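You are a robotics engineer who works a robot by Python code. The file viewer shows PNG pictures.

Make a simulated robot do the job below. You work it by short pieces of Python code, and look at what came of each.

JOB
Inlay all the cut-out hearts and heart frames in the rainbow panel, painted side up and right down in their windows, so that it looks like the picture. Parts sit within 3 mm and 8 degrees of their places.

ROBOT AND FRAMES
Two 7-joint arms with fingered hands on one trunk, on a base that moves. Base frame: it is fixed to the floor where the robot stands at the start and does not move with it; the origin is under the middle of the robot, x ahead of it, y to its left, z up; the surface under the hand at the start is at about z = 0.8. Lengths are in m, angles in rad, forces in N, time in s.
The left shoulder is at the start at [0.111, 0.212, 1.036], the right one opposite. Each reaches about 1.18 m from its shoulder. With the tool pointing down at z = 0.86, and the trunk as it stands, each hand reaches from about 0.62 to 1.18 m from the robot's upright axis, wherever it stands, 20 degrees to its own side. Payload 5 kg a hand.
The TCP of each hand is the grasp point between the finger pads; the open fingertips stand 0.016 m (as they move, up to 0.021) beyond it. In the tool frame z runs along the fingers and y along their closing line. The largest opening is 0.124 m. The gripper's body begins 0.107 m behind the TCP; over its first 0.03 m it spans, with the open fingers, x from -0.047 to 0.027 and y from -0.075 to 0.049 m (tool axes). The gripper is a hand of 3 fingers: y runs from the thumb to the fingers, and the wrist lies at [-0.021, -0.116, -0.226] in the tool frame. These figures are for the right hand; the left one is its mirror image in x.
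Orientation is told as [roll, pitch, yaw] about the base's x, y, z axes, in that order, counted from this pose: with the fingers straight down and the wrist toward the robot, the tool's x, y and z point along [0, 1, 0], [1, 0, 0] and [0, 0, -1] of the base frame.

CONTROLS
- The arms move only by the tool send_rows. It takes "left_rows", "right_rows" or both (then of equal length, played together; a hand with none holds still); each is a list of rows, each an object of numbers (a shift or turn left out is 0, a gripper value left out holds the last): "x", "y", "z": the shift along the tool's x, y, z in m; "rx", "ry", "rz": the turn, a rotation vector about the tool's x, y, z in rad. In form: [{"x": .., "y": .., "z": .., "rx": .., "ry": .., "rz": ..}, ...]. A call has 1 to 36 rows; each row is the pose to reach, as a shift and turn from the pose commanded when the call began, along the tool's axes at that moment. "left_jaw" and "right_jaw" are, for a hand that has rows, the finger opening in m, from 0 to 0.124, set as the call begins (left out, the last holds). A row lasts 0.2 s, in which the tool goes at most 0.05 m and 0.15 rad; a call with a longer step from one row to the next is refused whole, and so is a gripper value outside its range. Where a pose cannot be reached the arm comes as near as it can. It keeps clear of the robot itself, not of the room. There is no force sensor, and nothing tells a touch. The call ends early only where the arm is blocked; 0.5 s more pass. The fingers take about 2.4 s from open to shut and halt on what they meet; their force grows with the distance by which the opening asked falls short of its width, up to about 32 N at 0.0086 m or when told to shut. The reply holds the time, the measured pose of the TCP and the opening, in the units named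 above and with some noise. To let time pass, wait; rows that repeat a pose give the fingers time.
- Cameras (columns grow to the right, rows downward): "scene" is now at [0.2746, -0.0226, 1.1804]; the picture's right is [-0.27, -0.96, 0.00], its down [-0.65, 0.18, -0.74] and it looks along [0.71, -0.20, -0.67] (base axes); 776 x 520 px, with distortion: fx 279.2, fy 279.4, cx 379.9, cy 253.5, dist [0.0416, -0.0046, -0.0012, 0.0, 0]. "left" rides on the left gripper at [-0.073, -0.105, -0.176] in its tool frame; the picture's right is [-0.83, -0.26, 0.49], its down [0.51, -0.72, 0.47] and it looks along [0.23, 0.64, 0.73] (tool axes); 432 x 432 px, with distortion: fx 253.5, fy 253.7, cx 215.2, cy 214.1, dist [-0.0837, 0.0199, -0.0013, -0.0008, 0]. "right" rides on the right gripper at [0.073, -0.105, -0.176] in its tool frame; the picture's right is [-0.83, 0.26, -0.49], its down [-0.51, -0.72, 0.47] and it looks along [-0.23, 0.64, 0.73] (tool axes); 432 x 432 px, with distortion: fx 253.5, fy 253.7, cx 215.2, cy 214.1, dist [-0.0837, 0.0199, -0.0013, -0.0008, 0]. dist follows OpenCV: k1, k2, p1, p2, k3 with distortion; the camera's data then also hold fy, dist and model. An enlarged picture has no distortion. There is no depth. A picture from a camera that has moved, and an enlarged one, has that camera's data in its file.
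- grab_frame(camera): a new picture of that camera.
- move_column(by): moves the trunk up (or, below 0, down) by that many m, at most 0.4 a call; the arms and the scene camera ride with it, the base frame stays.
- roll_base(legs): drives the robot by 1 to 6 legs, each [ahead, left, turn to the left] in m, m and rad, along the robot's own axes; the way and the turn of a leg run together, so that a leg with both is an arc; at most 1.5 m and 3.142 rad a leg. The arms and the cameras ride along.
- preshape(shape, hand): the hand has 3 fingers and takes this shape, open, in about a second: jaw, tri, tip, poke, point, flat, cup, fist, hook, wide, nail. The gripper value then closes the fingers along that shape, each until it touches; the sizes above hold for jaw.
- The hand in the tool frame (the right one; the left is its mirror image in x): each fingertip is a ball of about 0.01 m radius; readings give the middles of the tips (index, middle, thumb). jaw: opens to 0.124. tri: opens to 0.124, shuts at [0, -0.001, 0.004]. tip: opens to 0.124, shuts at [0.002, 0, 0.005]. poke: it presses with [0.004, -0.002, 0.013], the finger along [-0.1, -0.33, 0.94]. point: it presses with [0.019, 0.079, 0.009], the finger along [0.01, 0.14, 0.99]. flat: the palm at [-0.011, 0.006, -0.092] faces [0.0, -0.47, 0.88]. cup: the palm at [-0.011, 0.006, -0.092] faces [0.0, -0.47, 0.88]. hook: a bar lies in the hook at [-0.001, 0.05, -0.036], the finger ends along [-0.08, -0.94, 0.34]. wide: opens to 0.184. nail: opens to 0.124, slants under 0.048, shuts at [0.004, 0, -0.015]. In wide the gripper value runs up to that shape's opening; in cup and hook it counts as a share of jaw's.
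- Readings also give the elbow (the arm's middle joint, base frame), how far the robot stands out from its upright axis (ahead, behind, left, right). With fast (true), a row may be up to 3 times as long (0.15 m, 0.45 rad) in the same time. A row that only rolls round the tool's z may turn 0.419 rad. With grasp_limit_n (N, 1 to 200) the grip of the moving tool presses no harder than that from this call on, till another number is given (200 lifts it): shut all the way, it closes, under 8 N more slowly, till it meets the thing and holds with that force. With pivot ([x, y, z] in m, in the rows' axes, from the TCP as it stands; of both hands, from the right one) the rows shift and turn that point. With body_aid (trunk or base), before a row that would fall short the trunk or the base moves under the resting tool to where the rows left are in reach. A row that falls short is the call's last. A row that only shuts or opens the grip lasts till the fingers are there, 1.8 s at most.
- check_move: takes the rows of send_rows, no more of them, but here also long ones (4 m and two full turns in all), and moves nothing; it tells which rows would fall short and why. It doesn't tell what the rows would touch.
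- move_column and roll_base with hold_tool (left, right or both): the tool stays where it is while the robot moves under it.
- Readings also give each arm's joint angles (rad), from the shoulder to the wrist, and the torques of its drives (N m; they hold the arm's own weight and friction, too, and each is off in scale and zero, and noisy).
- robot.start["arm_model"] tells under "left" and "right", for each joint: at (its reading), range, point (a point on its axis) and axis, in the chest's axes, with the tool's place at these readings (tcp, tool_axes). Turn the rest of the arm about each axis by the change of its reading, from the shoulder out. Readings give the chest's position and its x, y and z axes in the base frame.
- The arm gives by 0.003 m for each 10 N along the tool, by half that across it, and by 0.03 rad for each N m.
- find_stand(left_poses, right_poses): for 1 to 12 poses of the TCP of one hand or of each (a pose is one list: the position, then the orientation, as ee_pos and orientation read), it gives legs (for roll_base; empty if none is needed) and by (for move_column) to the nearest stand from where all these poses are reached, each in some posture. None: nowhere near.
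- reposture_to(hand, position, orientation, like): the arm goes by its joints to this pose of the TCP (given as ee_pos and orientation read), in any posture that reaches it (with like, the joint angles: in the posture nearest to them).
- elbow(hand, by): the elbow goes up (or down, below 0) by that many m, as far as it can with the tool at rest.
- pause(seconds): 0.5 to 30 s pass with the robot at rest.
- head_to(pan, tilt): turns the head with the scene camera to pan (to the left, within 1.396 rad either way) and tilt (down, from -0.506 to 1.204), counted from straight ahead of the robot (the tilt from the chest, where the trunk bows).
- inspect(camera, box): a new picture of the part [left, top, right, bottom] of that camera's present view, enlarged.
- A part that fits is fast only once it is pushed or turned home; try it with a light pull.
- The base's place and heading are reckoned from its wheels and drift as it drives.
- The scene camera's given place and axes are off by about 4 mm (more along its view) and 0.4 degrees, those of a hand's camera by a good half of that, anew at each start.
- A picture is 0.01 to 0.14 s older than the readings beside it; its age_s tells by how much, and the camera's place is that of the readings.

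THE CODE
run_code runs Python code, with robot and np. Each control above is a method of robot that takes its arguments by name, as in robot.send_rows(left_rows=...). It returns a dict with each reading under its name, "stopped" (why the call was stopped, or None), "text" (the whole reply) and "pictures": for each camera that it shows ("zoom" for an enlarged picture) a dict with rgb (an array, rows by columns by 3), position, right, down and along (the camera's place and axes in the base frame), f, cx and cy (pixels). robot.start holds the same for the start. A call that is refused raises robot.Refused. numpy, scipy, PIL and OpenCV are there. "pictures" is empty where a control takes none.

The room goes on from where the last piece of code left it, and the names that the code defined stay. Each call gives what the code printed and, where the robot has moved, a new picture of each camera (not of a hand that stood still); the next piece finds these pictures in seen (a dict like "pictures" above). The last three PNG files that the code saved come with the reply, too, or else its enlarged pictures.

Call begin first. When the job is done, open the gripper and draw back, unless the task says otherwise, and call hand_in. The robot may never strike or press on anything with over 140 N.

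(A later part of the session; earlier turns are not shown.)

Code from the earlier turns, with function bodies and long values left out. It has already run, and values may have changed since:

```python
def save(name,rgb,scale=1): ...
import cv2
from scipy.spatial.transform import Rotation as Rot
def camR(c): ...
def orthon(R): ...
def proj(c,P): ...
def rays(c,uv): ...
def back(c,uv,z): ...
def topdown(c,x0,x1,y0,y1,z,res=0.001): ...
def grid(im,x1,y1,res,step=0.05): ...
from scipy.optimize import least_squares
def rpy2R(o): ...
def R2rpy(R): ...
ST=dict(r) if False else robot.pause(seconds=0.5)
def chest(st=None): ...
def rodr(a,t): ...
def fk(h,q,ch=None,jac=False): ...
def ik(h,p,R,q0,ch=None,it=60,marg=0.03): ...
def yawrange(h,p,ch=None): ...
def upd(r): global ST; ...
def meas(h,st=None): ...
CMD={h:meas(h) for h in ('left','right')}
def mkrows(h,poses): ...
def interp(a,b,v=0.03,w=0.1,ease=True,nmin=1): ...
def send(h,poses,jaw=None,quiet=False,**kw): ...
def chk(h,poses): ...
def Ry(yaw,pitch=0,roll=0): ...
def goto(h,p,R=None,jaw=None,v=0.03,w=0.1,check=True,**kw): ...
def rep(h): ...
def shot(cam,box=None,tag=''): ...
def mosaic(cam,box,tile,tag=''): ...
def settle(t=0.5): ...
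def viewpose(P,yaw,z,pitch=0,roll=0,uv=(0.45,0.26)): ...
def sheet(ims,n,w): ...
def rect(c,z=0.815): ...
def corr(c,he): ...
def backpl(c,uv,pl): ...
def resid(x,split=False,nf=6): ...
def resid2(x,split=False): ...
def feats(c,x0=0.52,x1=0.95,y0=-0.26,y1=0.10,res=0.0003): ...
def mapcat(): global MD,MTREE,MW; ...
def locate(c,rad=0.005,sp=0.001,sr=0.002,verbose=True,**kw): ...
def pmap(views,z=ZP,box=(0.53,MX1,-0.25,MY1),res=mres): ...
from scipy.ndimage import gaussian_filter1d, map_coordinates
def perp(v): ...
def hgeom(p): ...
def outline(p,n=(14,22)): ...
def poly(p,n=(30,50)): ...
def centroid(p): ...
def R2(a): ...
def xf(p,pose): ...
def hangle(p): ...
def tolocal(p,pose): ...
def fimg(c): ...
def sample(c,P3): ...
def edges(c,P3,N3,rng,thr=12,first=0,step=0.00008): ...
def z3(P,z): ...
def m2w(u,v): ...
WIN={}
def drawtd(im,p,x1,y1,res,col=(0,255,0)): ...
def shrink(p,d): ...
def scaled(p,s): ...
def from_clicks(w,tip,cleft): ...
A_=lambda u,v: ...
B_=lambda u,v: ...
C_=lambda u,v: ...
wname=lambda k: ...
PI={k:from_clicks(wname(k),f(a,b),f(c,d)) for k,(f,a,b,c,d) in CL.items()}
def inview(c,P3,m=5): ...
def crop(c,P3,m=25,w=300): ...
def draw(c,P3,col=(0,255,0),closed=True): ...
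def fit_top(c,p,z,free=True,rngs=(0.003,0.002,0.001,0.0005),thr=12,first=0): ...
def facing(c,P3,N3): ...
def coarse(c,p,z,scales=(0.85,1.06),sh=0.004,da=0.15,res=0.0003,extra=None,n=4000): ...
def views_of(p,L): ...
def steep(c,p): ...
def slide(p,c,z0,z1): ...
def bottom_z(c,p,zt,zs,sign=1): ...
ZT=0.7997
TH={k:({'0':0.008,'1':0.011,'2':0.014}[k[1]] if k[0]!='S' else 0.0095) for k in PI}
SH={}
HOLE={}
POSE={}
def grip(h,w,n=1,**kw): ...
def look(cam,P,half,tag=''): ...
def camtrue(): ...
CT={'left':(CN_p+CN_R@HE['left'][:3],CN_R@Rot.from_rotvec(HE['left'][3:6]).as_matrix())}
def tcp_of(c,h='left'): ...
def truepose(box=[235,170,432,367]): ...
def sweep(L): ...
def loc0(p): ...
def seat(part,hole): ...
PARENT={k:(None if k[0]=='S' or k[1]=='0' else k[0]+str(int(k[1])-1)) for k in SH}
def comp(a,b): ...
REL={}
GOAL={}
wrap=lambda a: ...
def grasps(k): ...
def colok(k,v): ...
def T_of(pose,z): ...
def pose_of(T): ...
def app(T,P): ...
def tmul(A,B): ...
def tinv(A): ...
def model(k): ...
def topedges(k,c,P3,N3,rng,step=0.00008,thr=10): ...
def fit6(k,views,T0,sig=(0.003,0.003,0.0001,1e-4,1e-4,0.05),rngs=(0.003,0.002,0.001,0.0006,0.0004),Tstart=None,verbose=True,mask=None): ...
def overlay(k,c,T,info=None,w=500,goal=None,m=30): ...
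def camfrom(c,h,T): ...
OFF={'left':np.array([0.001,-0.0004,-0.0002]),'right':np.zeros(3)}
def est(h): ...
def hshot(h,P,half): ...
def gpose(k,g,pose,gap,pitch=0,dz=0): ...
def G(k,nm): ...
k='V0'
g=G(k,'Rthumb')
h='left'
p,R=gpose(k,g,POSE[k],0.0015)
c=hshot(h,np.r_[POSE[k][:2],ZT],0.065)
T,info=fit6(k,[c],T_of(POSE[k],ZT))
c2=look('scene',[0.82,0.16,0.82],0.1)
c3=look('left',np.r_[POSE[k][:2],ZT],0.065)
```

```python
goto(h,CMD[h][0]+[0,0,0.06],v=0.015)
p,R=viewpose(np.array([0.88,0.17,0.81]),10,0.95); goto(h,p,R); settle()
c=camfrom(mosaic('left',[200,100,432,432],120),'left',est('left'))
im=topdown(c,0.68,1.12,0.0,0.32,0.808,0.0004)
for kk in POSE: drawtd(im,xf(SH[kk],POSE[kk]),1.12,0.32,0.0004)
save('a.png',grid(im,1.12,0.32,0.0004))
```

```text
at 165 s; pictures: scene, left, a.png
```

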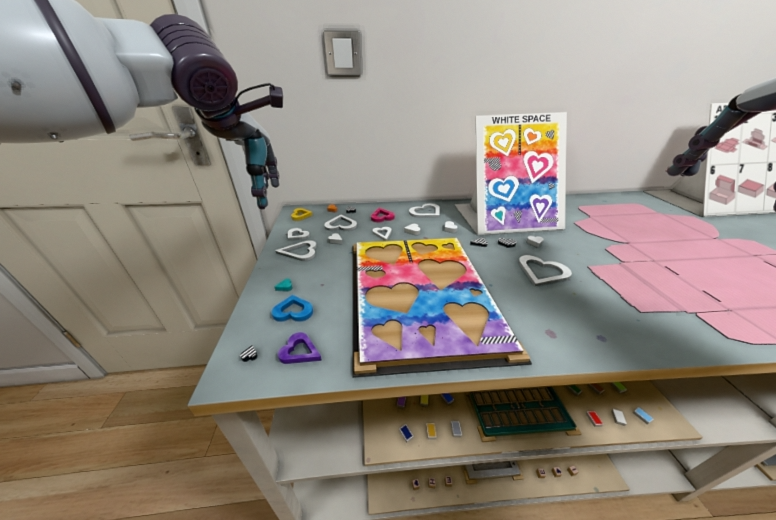

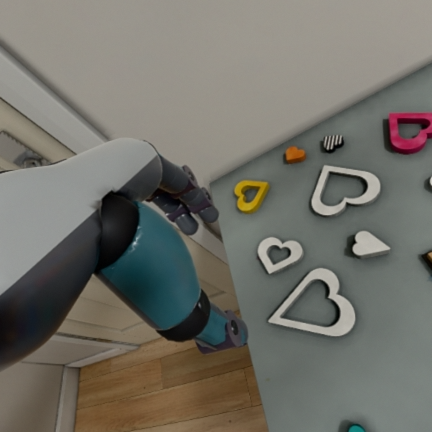

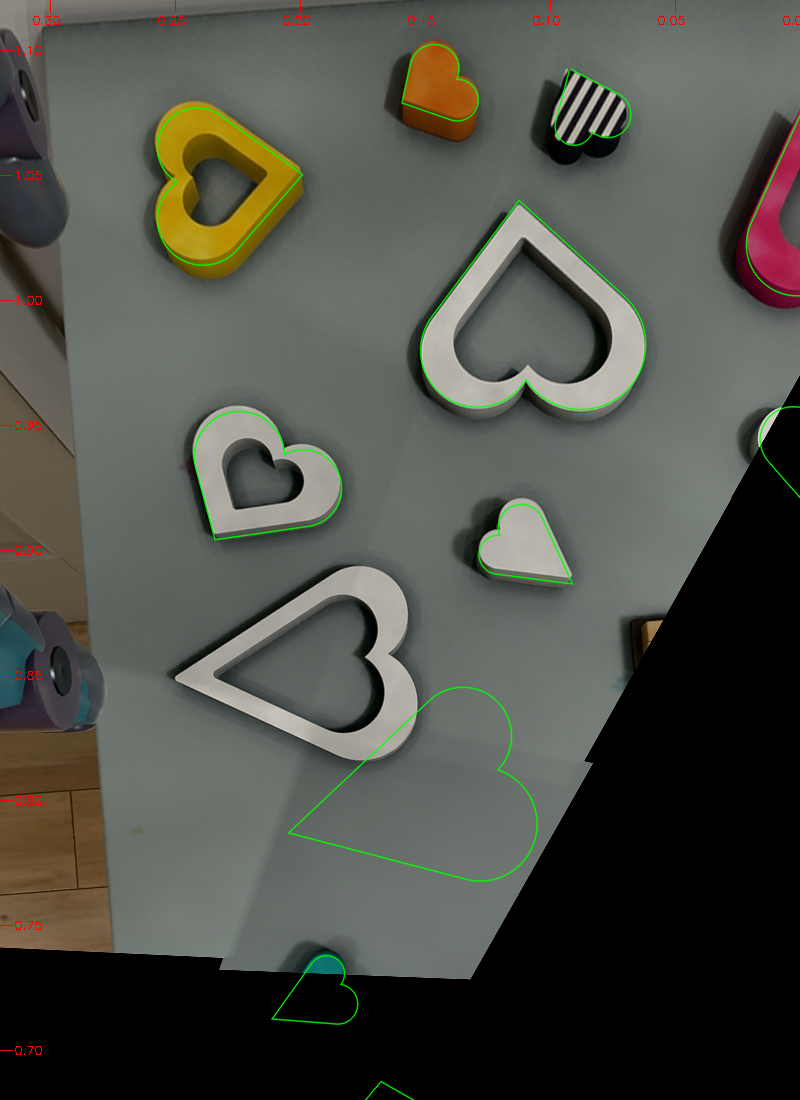

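```python
def find(k,c,pose,z=None,sh=0.006,da=0.2,verbose=True):
    z=ZT if z is None else z
    ex=xf(HOLE[k],pose) if k in HOLE else None
    q=coarse(c,xf(SH[k],pose),z+TH[k],scales=(0.999,1.001),sh=sh,da=da,extra=ex)[0]
    return fit6(k,[c],T_of(np.r_[centroid(q),hangle(q)],z),rngs=(0.001,0.0006,0.0004),verbose=verbose)
T,info=find('V0',c,np.array([0.854,0.189,np.radians(-89)])); POSE['V0']=pose_of(T); print(POSE['V0'])
for kk in ('O0','V2','Y0','Y1','O1','S1'):
    T,info=find(kk,c,POSE[kk],sh=0.003,da=0.1); print(((pose_of(T)-POSE[kk])*[1000,1000,57.3]).round(1)); POSE[kk]=pose_of(T)
TIPX={'tri':[(-0.012,1),(0.012,1),(0,-1)],'tip':[(0,1),(0,-1)],'nail':[(-0.005,1),(-0.003,-1)]}
def clearance(k,p,R,w,shape='tri'):
    out=[]
    for x,s in TIPX[shape]:
        b=(p+R@np.array([x,s*(w/2+0.01),0]))[:2]; best=(9,None)
        for kk in POSE:
            if kk==k: continue
            d=-cv2.pointPolygonTest((poly(xf(SH[kk],POSE[kk]))*1000).astype(np.float32),tuple((b*1000).tolist()),True)-10
            if d/1000<best[0]: best=(d/1000,kk)
        out.append((round(best[0]*1000,1),best[1]))
    return out
p,R=gpose(k,g,POSE[k],0.0015); print(clearance(k,p,R,g['w']+0.012))
goto(h,p+[0,0,0.08],R,jaw=g['w']+0.012); goto(h,p+[0,0,0.025]-OFF[h],R,v=0.012); settle(); rep(h); print(ST['left_fingertips'])
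c=hshot(h,np.r_[POSE[k][:2],ZT],0.065)
T,info=fit6(k,[c],T_of(POSE[k],ZT)); 
T2,info2=fit6(k,[c],T,sig=(0.003,0.003,0.003,0.02,0.02,0.05),rngs=(0.0006,0.0004))
save('a.png',overlay(k,c,T,info[0],w=700))
```

```text
fit V0 inl [(204, 211)] d mm [ 0.04  0.01 -0.12] deg [-0.    0.    0.01] sd [0.04 0.04 0.1 ] [0.01 0.01 0.08]
[ 0.85346162  0.19114983 -1.55443918]
fit O0 inl [(211, 212)] d mm [0.04 0.02 0.04] deg [ 0.   -0.   -0.12] sd [0.05 0.04 0.1 ] [0.01 0.01 0.14]
[2.5 0.7 0. ]
fit V2 inl [(116, 118)] d mm [ 0.07 -0.   -0.02] deg [0.   0.   0.07] sd [0.06 0.04 0.1 ] [0.01 0.01 0.21]
[0.2 0.6 0.2]
fit Y0 inl [(156, 211)] d mm [ 0.16 -0.1  -0.11] deg [ 0.    0.   -0.09] sd [0.08 0.05 0.1 ] [0.01 0.01 0.11]
[-0.5 -0.   0. ]
fit Y1 inl [(201, 212)] d mm [ 0.13  0.03 -0.01] deg [ 0.    0.   -0.04] sd [0.09 0.04 0.1 ] [0.01 0.01 0.14]
[3.000e-01 0.000e+00 3.601e+02]
fit O1 inl [(113, 120)] d mm [ 0.13  0.02 -0.01] deg [-0.    0.   -0.05] sd [0.11 0.04 0.1 ] [0.01 0.01 0.35]
[-1.1 -0.   0. ]
fit S1 inl [(36, 44)] d mm [-0.02 -0.11 -0.  ] deg [0.   0.   0.34] sd [0.13 0.09 0.1 ] [0.01 0.01 0.58]
[-0.5  1.8 -0.2]
[(11.6, 'V2'), (5.9, 'O0'), (64.2, 'T1')]
left p [0.8593 0.1841 0.8409] rpy [  0.1   0.  -25. ] err mm [ 1.5 -0.1 -0.1] deg [ 0.05 -0.02 -0.21] w 0.088 q [2.489, 0.867, -1.829, 1.726, 1.41, -0.89, 0.517] chest [0.0965, -0.0, 1.0448]
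[[-0.0117, 0.0534, 0.0052], [0.0131, 0.0531, 0.0056], [-0.0002, -0.0548, 0.0039]]
fit V0 inl [(140, 156)] d mm [-0.24 -1.12 -0.09] deg [ 0.  0. -0.] sd [0.08 0.04 0.1 ] [0.01 0.01 0.13]
fit V0 inl [(157, 158)] d mm [ 0.5 -0.  -0.9] deg [-0.15  0.06 -0.02] sd [0.31 0.03 0.55] [0.23 0.31 0.12]
at 171 s; pictures: scene, left, a.png
```

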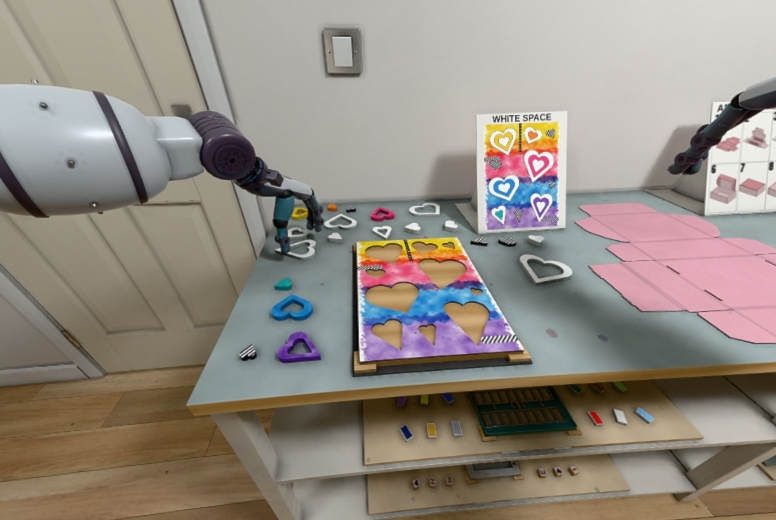

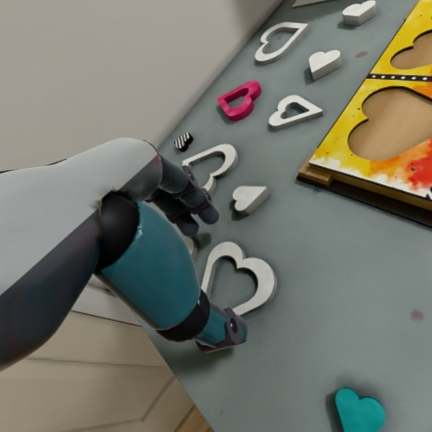

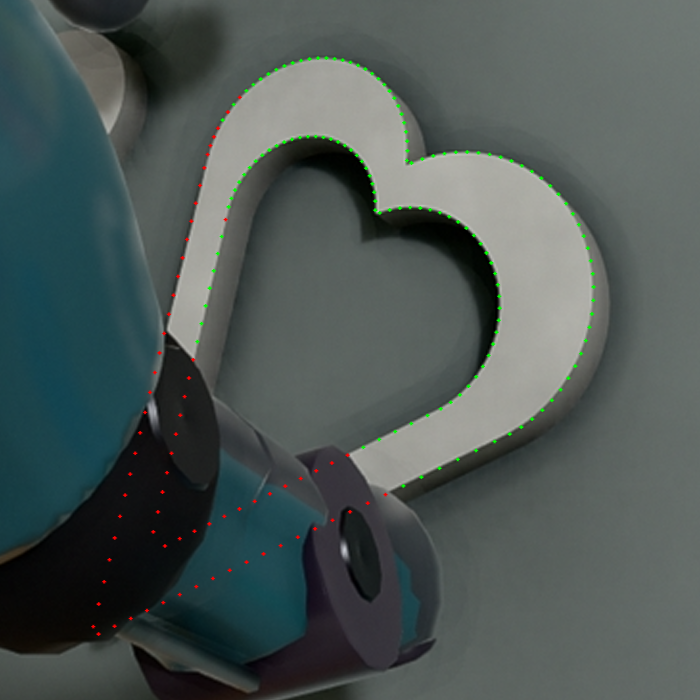

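```python
POSE[k]=pose_of(T); p,R=gpose(k,g,POSE[k],0.0012)
goto(h,p-OFF[h],R,v=0.008); settle(); rep(h)
sc0=look('scene',p,0.05)
grip(h,0.0,4,grasp_limit_n=8); rep(h); print(ST['left_fingertips'])
c=hshot(h,np.r_[POSE[k][:2],ZT],0.065); sc1=look('scene',p,0.05)
T1,info=fit6(k,[c],T2,sig=(0.003,0.003,0.003,0.02,0.02,0.05))
INH=tmul(tinv(est(h)),T1)
goto(h,CMD[h][0]+[0,0,0.012],v=0.004); settle(); rep(h); print(ST['left_fingertips'])
Tp=tmul(est(h),INH); c=hshot(h,Tp[0],0.065); sc2=look('scene',p,0.05)
T3,info=fit6(k,[c],Tp,sig=(0.003,0.003,0.003,0.05,0.05,0.05))
save('a.png',overlay(k,c,T3,info[0],w=500)); save('b.png',sheet([sc0['rgb'],sc1['rgb'],sc2['rgb']],3,520))
```

```text
left p [0.8579 0.1822 0.817 ] rpy [ -0.1   0.1 -25. ] err mm [ 0.4 -0.9  1.3] deg [-0.03  0.08 -0.15] w 0.088 q [2.449, 0.864, -1.841, 1.726, 1.368, -0.857, 0.538] chest [0.0949, 0.001, 1.049]
left p [0.8582 0.1831 0.8167] rpy [ -0.1   0.1 -25. ] err mm [ 0.7 -0.   1. ] deg [-0.03  0.08 -0.15] w 0.0653 q [2.45, 0.864, -1.841, 1.726, 1.37, -0.857, 0.538] chest [0.0947, 0.001, 1.049]
[[-0.0113, 0.0398, 0.0053], [0.0118, 0.0396, 0.0058], [-0.0001, -0.0453, 0.0039]]
fit V0 inl [(122, 125)] d mm [-0.96  0.39 -1.19] deg [ 0.01 -0.14  0.17] sd [0.41 0.04 0.7 ] [0.35 0.37 0.13]
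left p [0.8581 0.1836 0.8265] rpy [ -0.1   0.1 -25. ] err mm [ 0.6  0.5 -1.2] deg [-0.03  0.08 -0.15] w 0.0198 q [2.459, 0.866, -1.829, 1.728, 1.382, -0.873, 0.531] chest [0.0949, 0.001, 1.049]
[[-0.0131, 0.0163, 0.0052], [0.0118, 0.019, 0.0052], [0.0003, -0.0236, 0.0034]]
fit V0 inl [(4, 6)] d mm [-0.15 -0.81 -0.16] deg [ 0.28 -0.02 -0.55] sd [1.8  0.35 2.49] [2.79 2.86 2.35]
at 178 s; pictures: scene, left, a.png, b.png
```

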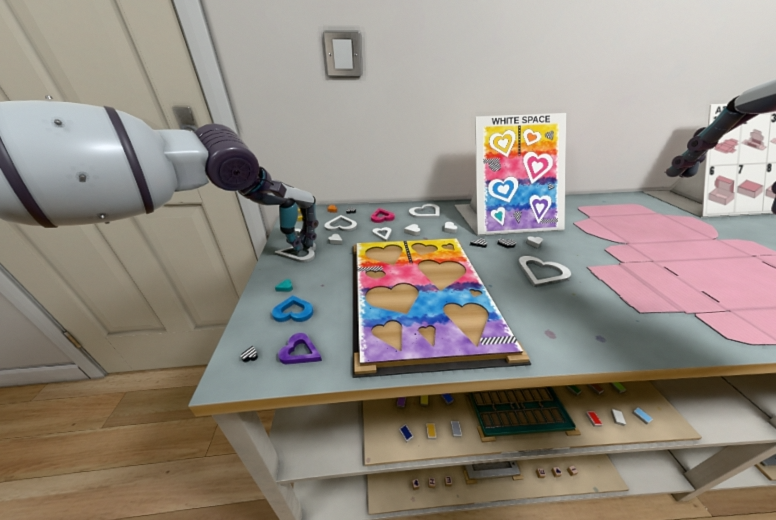

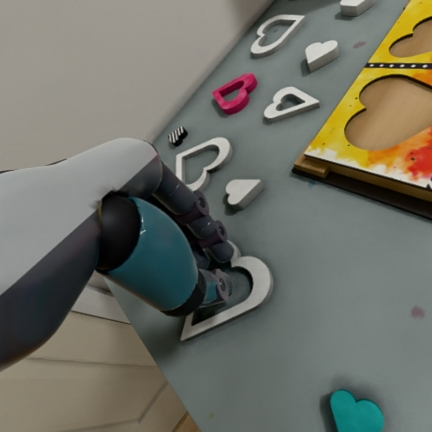

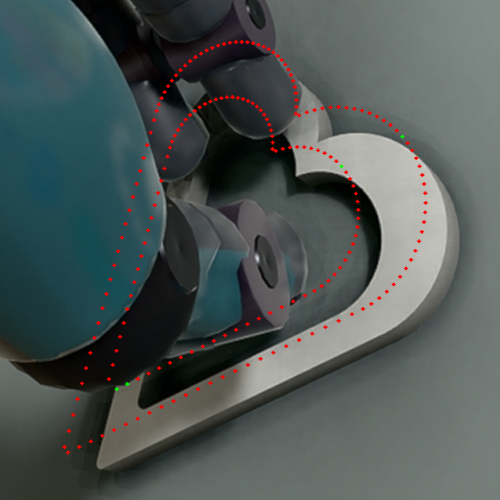

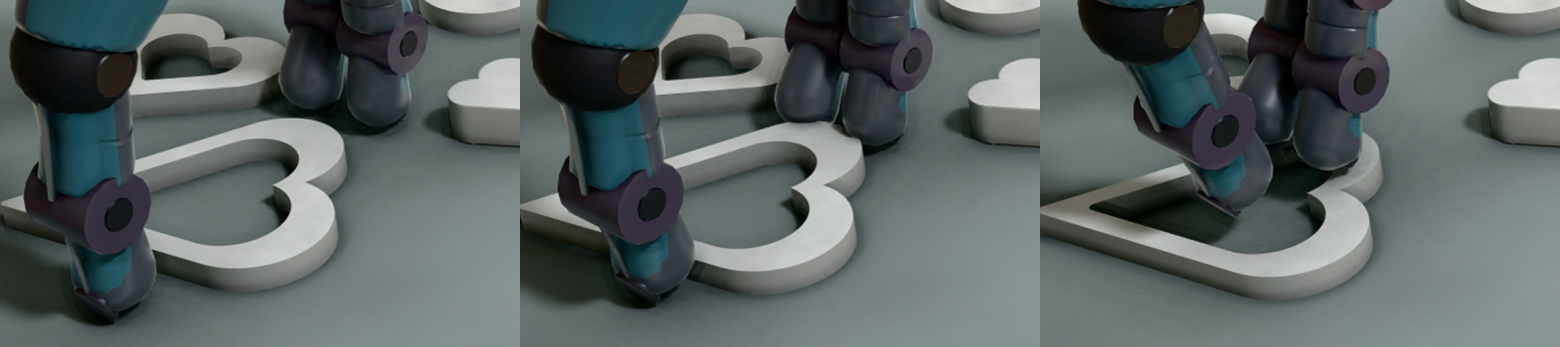

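```python
goto(h,CMD[h][0]+[0,0,0.03],v=0.01)
goto(h,[0.775,0.105,0.855],Ry(0),jaw=0.075); goto(h,[0.775,0.105,0.822],v=0.01); settle()
ims=[]
for z in np.arange(0.820,0.8085,-0.001):
    send(h,[(np.array([0.775,0.105,z]),Ry(0))]*2); p,R=truepose([280,130,432,330])
    print('%.3f'%z,'true',((p-CMD[h][0])*1000).round(2),np.degrees(R2rpy(R)).round(2),(np.array(ST['left_fingertips'])*1000).round(1).tolist(),ST['left_joint torques'][:4])
    if round(z*1000)%2==0: ims.append(look('scene',[0.73,0.105,0.808],0.02)['rgb'])
goto(h,[0.775,0.105,0.85],v=0.01)
save('a.png',sheet(ims,3,500))
```

```text
0.820 true [ 1.07 -0.35  0.22] [ 0.05 -0.29  0.01] [[-12.1, 47.3, 5.0], [12.2, 46.8, 4.2], [0.0, -47.8, 3.2]] [53.83, -3.63, 19.33, -3.22]
0.819 true [ 1.13 -0.34  0.  ] [ 0.07 -0.29  0.02] [[-12.1, 47.3, 5.0], [12.2, 46.8, 4.2], [0.0, -47.8, 3.2]] [53.46, -3.32, 19.25, -3.49]
0.818 true [ 1.06 -0.33  0.07] [ 0.09 -0.29  0.02] [[-12.1, 47.3, 5.0], [12.2, 46.8, 4.2], [0.0, -47.8, 3.2]] [52.91, -3.8, 19.39, -2.04]
0.817 true [ 1.05 -0.37 -0.1 ] [ 0.05 -0.29  0.  ] [[-12.1, 47.3, 5.0], [12.2, 46.8, 4.2], [0.0, -47.8, 3.2]] [53.59, -3.14, 19.8, -2.47]
0.816 true [ 1.08 -0.37  0.11] [ 0.08 -0.3   0.02] [[-12.1, 47.3, 5.0], [12.2, 46.8, 4.2], [0.0, -47.8, 3.2]] [53.35, -3.45, 19.05, -2.29]
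0.815 true [ 1.06 -0.4   0.96] [ 0.08 -0.37  0.01] [[-12.1, 47.3, 5.0], [12.2, 46.8, 4.2], [0.0, -47.8, 3.2]] [50.66, -4.01, 18.72, -2.44]
0.814 true [ 0.86 -0.54  2.25] [0.05 0.06 0.04] [[-12.1, 47.3, 5.0], [12.3, 48.5, 5.4], [0.4, -47.6, 3.8]] [49.32, -4.33, 16.77, -1.83]
0.813 true [ 0.55 -0.27  2.99] [ 0.03 -0.08 -0.01] [[-11.4, 43.4, 5.5], [11.8, 44.4, 4.4], [0.0, -43.4, 3.3]] [48.23, -2.71, 15.99, -2.7]
0.812 true [ 1.1  -0.35  3.83] [-0.01 -0.13  0.04] [[-12.0, 44.7, 5.0], [11.8, 46.2, 3.8], [0.0, -43.4, 3.3]] [45.04, -4.17, 15.6, -1.45]
0.811 true [ 1.14 -0.4   4.81] [-0.01 -0.1   0.02] [[-11.5, 46.2, 4.8], [12.0, 44.8, 4.0], [0.0, -43.4, 3.3]] [46.38, -4.45, 14.95, -1.65]
0.810 true [ 1.25 -0.46  5.71] [-0.04 -0.13  0.03] [[-11.5, 46.2, 4.8], [12.0, 44.8, 4.0], [0.8, -45.4, 3.6]] [44.56, -4.45, 14.28, -1.09]
0.809 true [ 1.13 -0.55  6.67] [-0.08 -0.13  0.05] [[-11.5, 46.2, 4.8], [11.2, 45.9, 3.1], [0.8, -45.4, 3.6]] [41.65, -5.58, 12.47, -0.28]
at 192 s; pictures: scene, left, a.png
```

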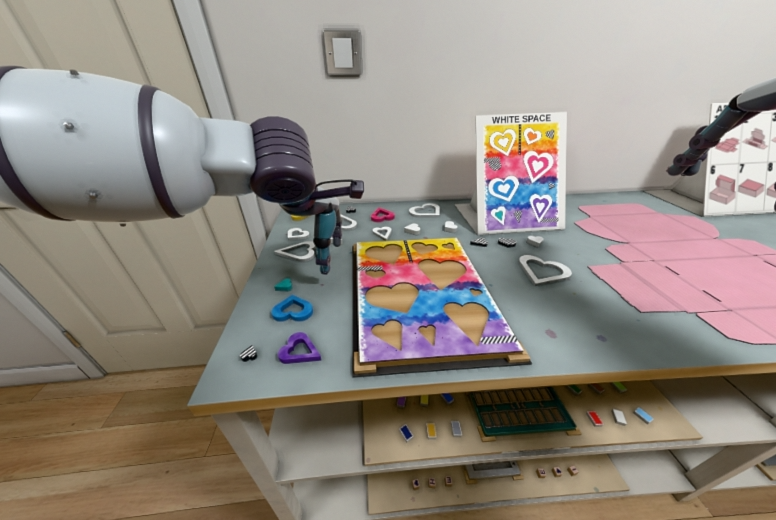

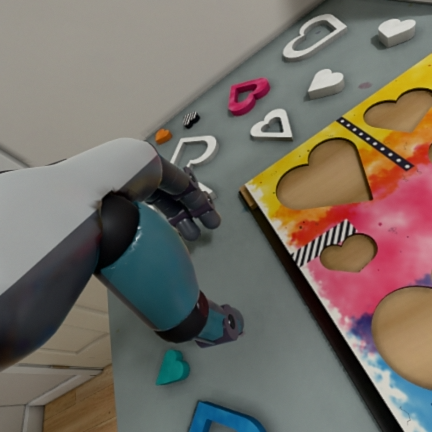

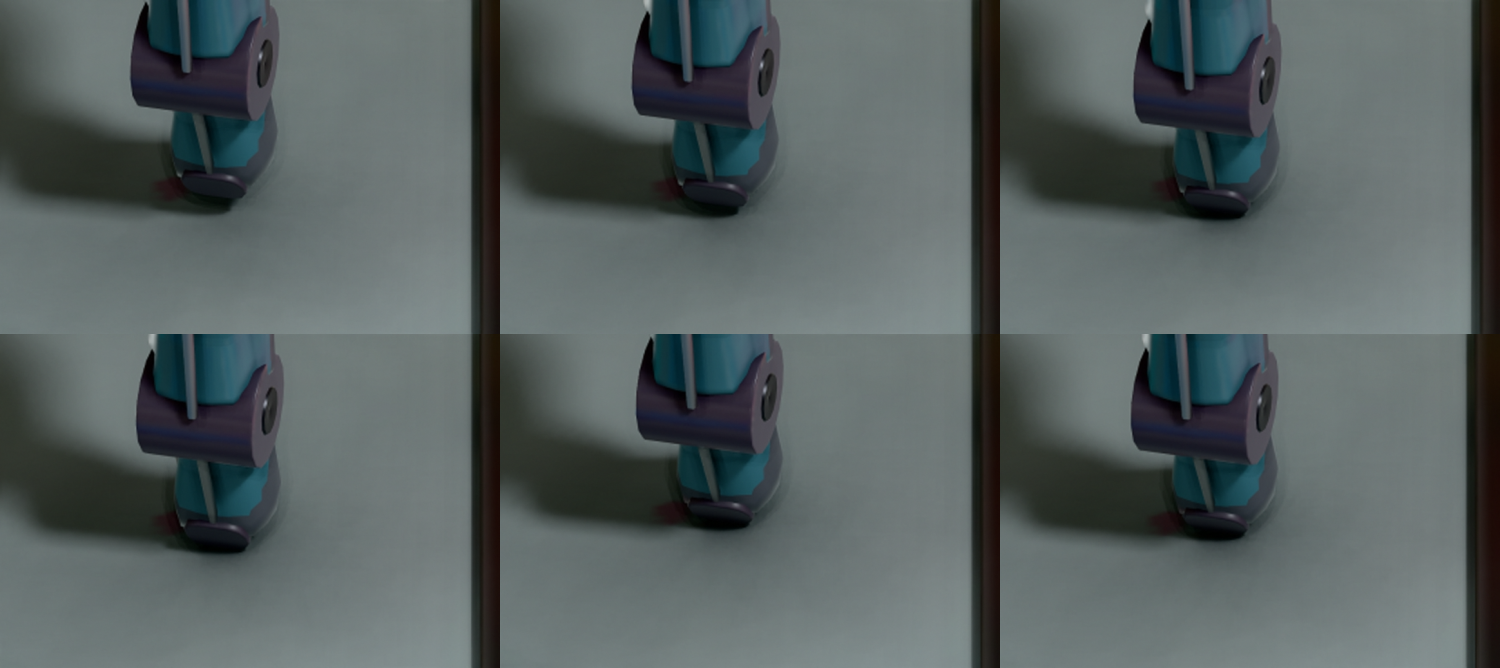

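```python
def gpose(k,g,pose,ztcp,pitch=-1.0,roll=0):
    mid=pose[:2]+R2(pose[2])@g['mid']; yaw=wrap(g['yaw']+np.degrees(pose[2]))
    R=Rot.from_euler('z',np.radians(yaw)).as_matrix()@Ry(0,pitch,roll)
    p=np.r_[mid,0]-R@np.array([0,-0.0003,0.006]); p[2]=ztcp
    return p,R
def Fz(h,n=1):
    out=[]
    for i in range(n):
        if i: settle()
        t,Rt,J,P=fk(h,ST[h+'_joint angles'],jac=True); out.append(ST[h+'_joint torques'])
    return np.mean(out,0),J[2]
def fdiff(a,b):
    j=b[1][:6]; sd=np.array([0.4,0.4,0.3,0.4,0.06,0.06]); return float(-((b[0]-a[0])[:6]*j/sd**2).sum()/((j/sd)**2).sum())
p,R=gpose(k,g,POSE[k],0.842); goto(h,p+[0,0,0.02],R,jaw=g['w']+0.012); goto(h,p-OFF[h],R,v=0.01); settle()
c=hshot(h,np.r_[POSE[k][:2],ZT],0.065); T,info=find(k,c,POSE[k],sh=0.004,da=0.1); POSE[k]=pose_of(T)
p,R=gpose(k,g,POSE[k],0.822); goto(h,p-OFF[h],R,v=0.008); settle(); f0=Fz(h,2)
for i in range(9):
    send(h,[(CMD[h][0]-[0,0,0.001],R)]*2); f=fdiff(f0,Fz(h)); print('%.4f'%CMD[h][0][2],round(f,1),ST['left_fingertips'])
    if f>3.5: break
c=hshot(h,np.r_[POSE[k][:2],ZT],0.065); T1,info=fit6(k,[c],T,sig=(0.003,0.003,0.003,0.002,0.002,0.05))
grip(h,0.0,4,grasp_limit_n=4); rep(h); print(ST['left_fingertips'],fdiff(f0,Fz(h)))
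c=hshot(h,np.r_[POSE[k][:2],ZT],0.065); sc1=look('scene',p,0.05)
T1,info=fit6(k,[c],T1,sig=(0.003,0.003,0.003,0.002,0.002,0.05))
for i in range(3):
    grip(h,None,2); print(ST['left_grip_width'],fdiff(f0,Fz(h)))
save('a.png',overlay(k,c,T1,info[0],w=500)); save('b.png',sc1['rgb'])
```

```text
fit V0 inl [(155, 156)] d mm [ 0.11  0.03 -0.04] deg [ 0.    0.   -0.03] sd [0.07 0.03 0.09] [0.01 0.01 0.12]
0.8212 0.4 [[-0.0122, 0.0528, 0.0056], [0.0122, 0.0532, 0.0046], [0.0, -0.0542, 0.0029]]
0.8202 -0.2 [[-0.0122, 0.0528, 0.0056], [0.0122, 0.0532, 0.0046], [0.0, -0.0542, 0.0029]]
0.8192 -0.2 [[-0.0122, 0.0528, 0.0056], [0.0122, 0.0532, 0.0046], [0.0, -0.0542, 0.0029]]
0.8182 0.2 [[-0.0122, 0.0528, 0.0056], [0.0122, 0.0532, 0.0046], [0.0, -0.0542, 0.0029]]
0.8172 0.3 [[-0.0122, 0.0528, 0.0056], [0.0122, 0.0532, 0.0046], [0.0, -0.0542, 0.0029]]
0.8162 0.2 [[-0.0122, 0.0528, 0.0056], [0.0122, 0.0532, 0.0046], [0.0, -0.0542, 0.0029]]
0.8152 1.9 [[-0.0122, 0.0528, 0.0056], [0.0122, 0.0532, 0.0046], [0.0, -0.0542, 0.0029]]
0.8142 4.1 [[-0.0122, 0.0528, 0.0056], [0.0122, 0.0532, 0.0046], [0.0002, -0.0534, 0.0036]]
fit V0 inl [(141, 142)] d mm [-0.52  0.15 -2.19] deg [ 0.01 -0.03  0.37] sd [0.18 0.04 0.28] [0.11 0.11 0.13]
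left p [0.8548 0.1848 0.8166] rpy [ -0.1  -1.  -25.7] err mm [0.5 0.3 2.4] deg [-0.12  0.02 -0.22] w 0.0646 q [2.464, 0.878, -1.857, 1.744, 1.368, -0.833, 0.534] chest [0.094, -0.0008, 1.0483]
[[-0.0122, 0.0396, 0.0049], [0.0126, 0.0399, 0.0053], [-0.0001, -0.0463, 0.0044]] 4.098535310631423
fit V0 inl [(124, 124)] d mm [-0.31  0.57 -0.94] deg [-0.01 -0.01  0.33] sd [0.19 0.04 0.3 ] [0.11 0.11 0.13]
0.0647 3.394072338070633
0.0647 3.9948225266264927
0.0647 3.7383450923487387
at 205 s; pictures: scene, left, a.png, b.png
```

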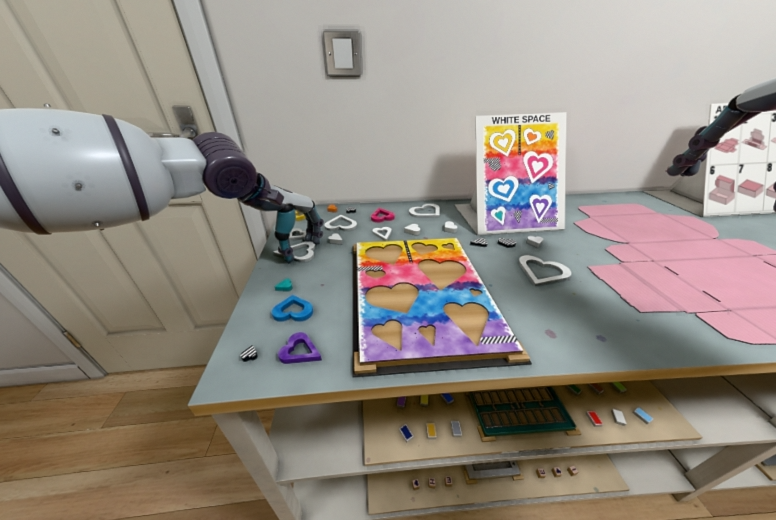

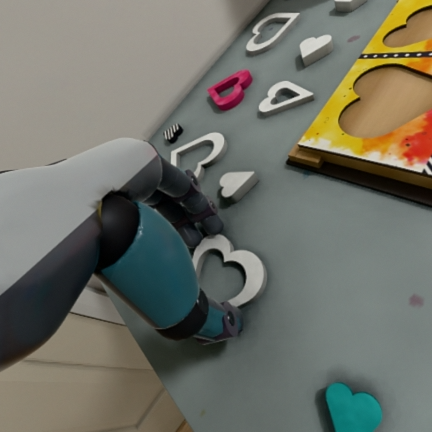

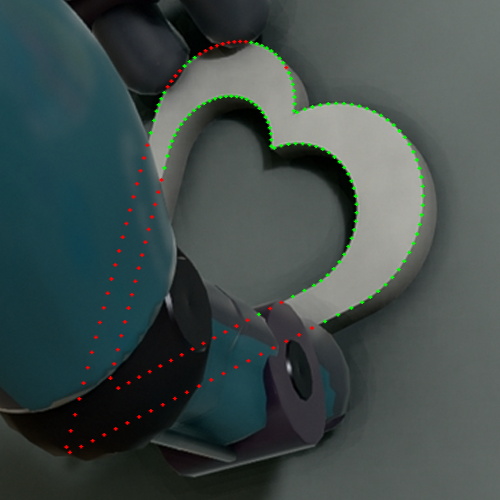

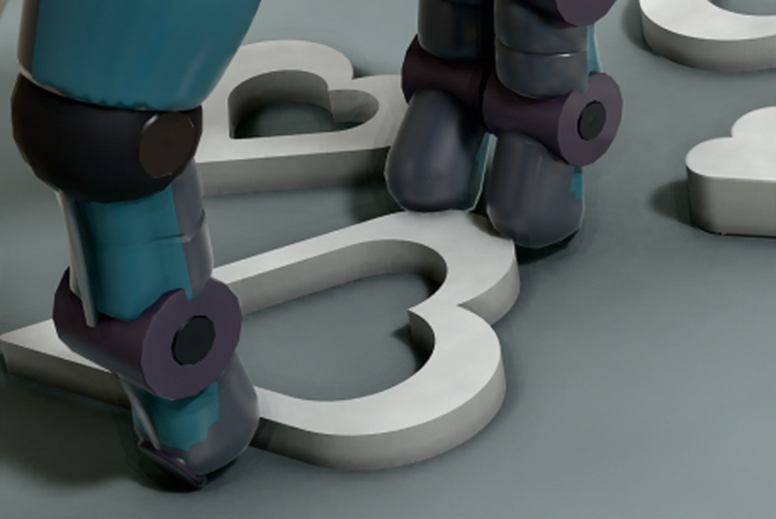

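```python
ims=[]
for i in range(5):
    send(h,[(CMD[h][0]+[0,0,0.001],R),(CMD[h][0]+[0,0,0.002],R)]); print('%.4f'%CMD[h][0][2],round(fdiff(f0,Fz(h)),1),ST['left_grip_width'],ST['left_fingertips'])
    ims.append(look('scene',p,0.04)['rgb'])
    if ST['left_grip_width']<0.055: break
save('b.png',sheet(ims,3,520))
```

```text
0.8162 2.3 0.0642 [[-0.0122, 0.0396, 0.0049], [0.0126, 0.0399, 0.0053], [-0.0001, -0.0463, 0.0044]]
0.8182 3.0 0.0604 [[-0.0124, 0.0379, 0.0049], [0.012, 0.0392, 0.005], [-0.001, -0.0425, 0.0037]]
0.8202 2.6 0.0552 [[-0.0118, 0.0342, 0.0042], [0.013, 0.0367, 0.005], [0.0002, -0.038, 0.0026]]
0.8222 0.2 0.0534 [[-0.0118, 0.0342, 0.0042], [0.0131, 0.0348, 0.0046], [0.0004, -0.0373, 0.0029]]
at 208 s; pictures: scene, left, b.png
```

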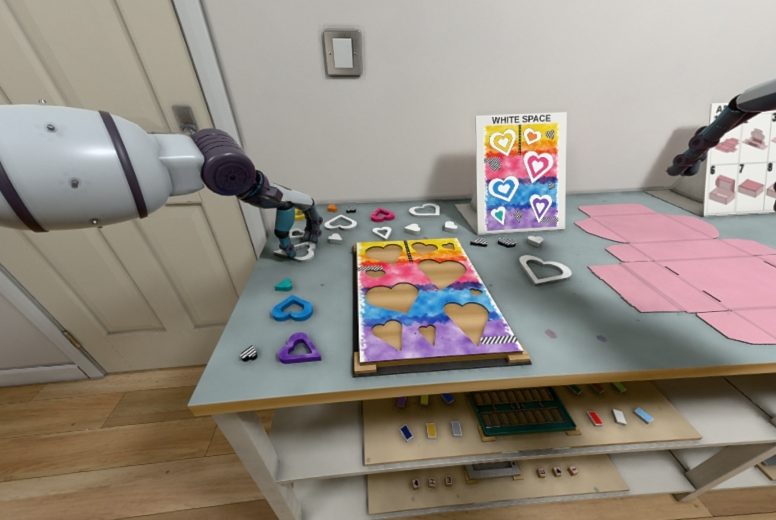

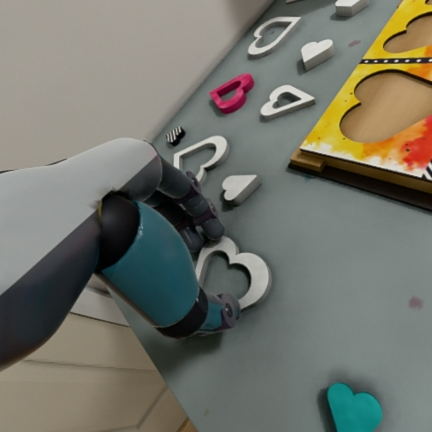

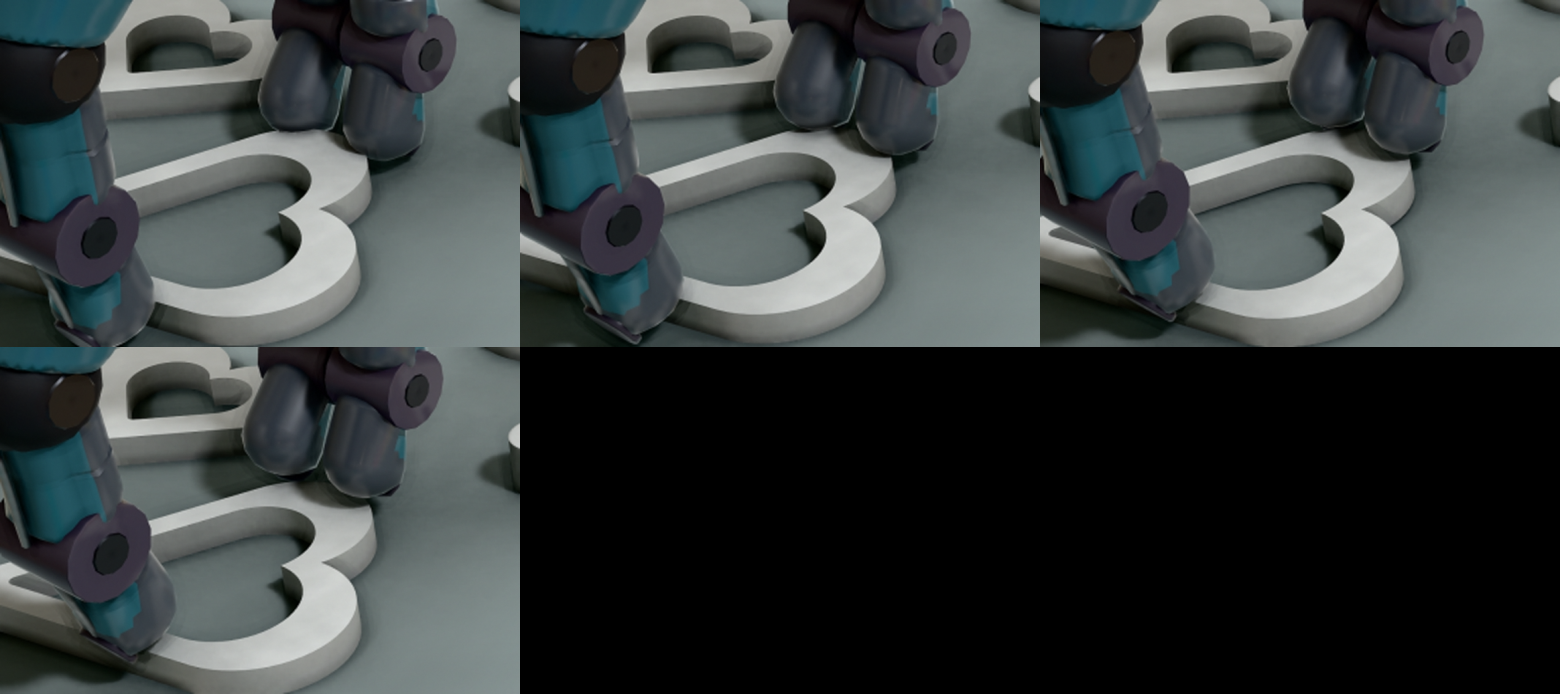

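```python
ims=[]
for i in range(3):
    send(h,[(CMD[h][0]+[0,0,0.001],R),(CMD[h][0]+[0,0,0.003],R)]); print('%.4f'%CMD[h][0][2],round(fdiff(f0,Fz(h)),1),ST['left_grip_width'],ST['left_fingertips'])
    ims.append(look('scene',p,0.04)['rgb'])
    if ST['left_grip_width']<0.045: break
save('b.png',sheet(ims,3,520))
c=hshot(h,np.r_[POSE[k][:2],ZT],0.065); save('a.png',c['rgb'],1.5)
```

```text
0.8252 0.1 0.0437 [[-0.0124, 0.0314, 0.0058], [0.013, 0.0308, 0.0051], [-0.0002, -0.0309, 0.0038]]
at 210 s; pictures: scene, left, b.png, a.png
```

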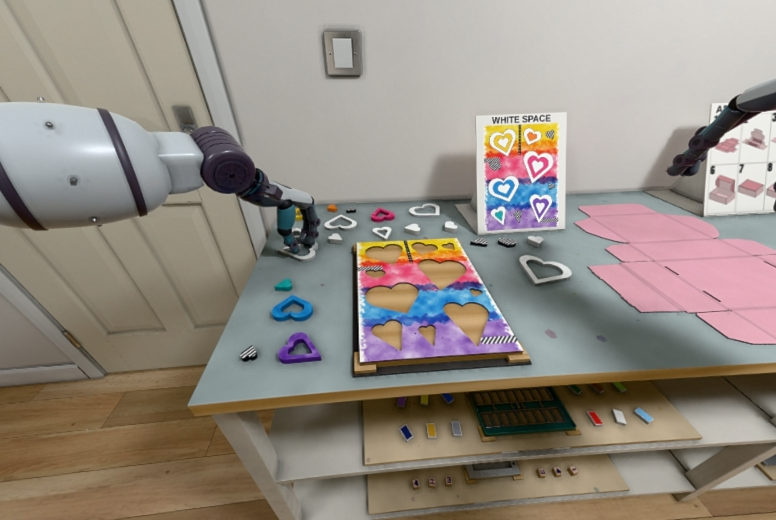

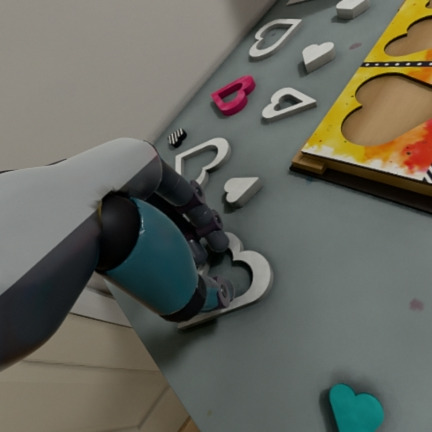

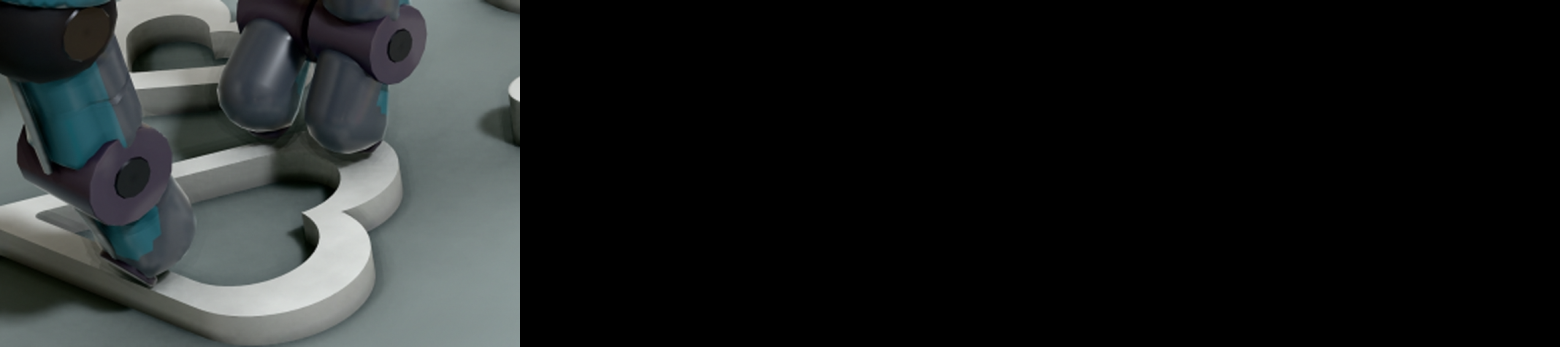

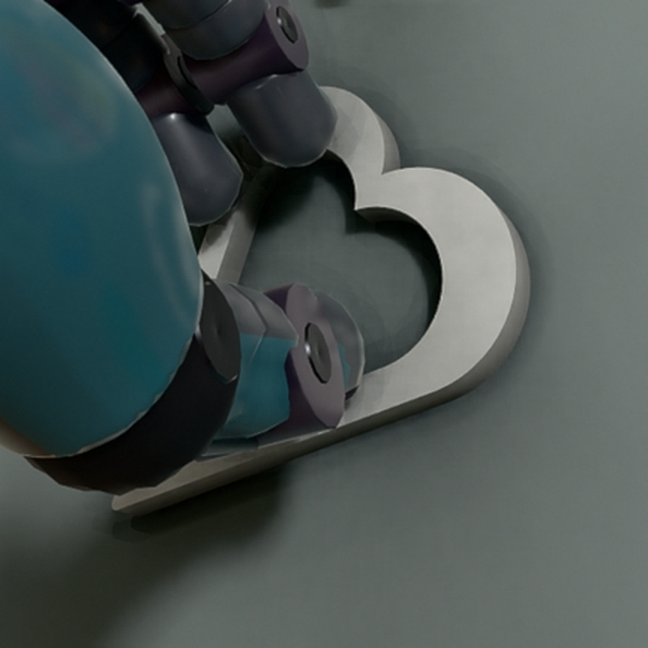

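```python
goto(h,CMD[h][0]+[0,0,0.05],v=0.01)
goto(h,[0.66,0.0,0.96],Ry(-90)); upd(robot.preshape(shape='nail',hand=h))
cs=robot.grab_frame(camera='scene')['pictures']['scene']; d=CMD[h][0]-cs['position']; el=np.arctan2(-d[2],d[0]); print(np.degrees(el),d)
Rv=Rot.from_euler('y',el).as_matrix()@Ry(-90)
goto(h,CMD[h][0],Rv); settle(); rep(h)
def toolview(c,T,res=0.00015,y=0.06,z0=-0.05,z1=0.02,x=-0.004):
    Y,Z=np.meshgrid(np.arange(-y,y,res),np.arange(z0,z1,res)); uv=proj(c,app(T,np.stack([np.full_like(Y,x),Y,Z],-1))).astype(np.float32)
    im=cv2.remap(c['rgb'],uv[...,0],uv[...,1],cv2.INTER_CUBIC); im=(255*(im/255.)**0.7).astype(np.uint8)
    for zz in np.arange(z0,z1,0.005): cv2.line(im,(0,int((zz-z0)/res)),(im.shape[1],int((zz-z0)/res)),(0,255,0) if abs(zz)<1e-6 else (255,255,255),1) if round(zz*1000)%10==0 else None
    for tp in ST['left_fingertips']: cv2.circle(im,(int((tp[1]+y)/res),int((tp[2]-z0)/res)),int(0.01/res),(255,0,0),1)
    return im
ims=[]
for w in (0.056,0.048,0.036,0.012):
    grip(h,w,3,grasp_limit_n=200); print(ST['left_grip_width'],ST['left_fingertips']); ims.append(toolview(look('scene',CMD[h][0]-Rv[:,2]*0.012,0.042),est(h)))
save('a.png',sheet(ims,2,800))
```

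```text
31.334005948512274 [ 3.763e-01 -1.000e-04 -2.291e-01]
left p [0.6598 0.     0.9611] rpy [-31.3  -0.3 -89.9] err mm [-0.2  0.   1.1] deg [-0.34  0.01  0.1 ] w 0.1165 q [2.391, 0.614, -1.55, 1.578, 2.461, -1.375, -0.452] chest [0.0967, 0.0009, 1.0445]
0.0554 [[-0.0022, 0.0383, -0.0084], [0.0124, -0.0054, -0.057], [-0.0004, -0.0389, -0.0091]]
0.0483 [[-0.0032, 0.0337, -0.0138], [0.0124, -0.0054, -0.057], [-0.0015, -0.0338, -0.0169]]
0.0367 [[-0.004, 0.0281, -0.0149], [0.013, -0.004, -0.0561], [-0.0028, -0.0284, -0.0171]]
0.0113 [[-0.0056, 0.017, -0.0147], [0.013, -0.004, -0.0561], [-0.0034, -0.0175, -0.0157]]
at 226 s; pictures: scene, left, a.png
```

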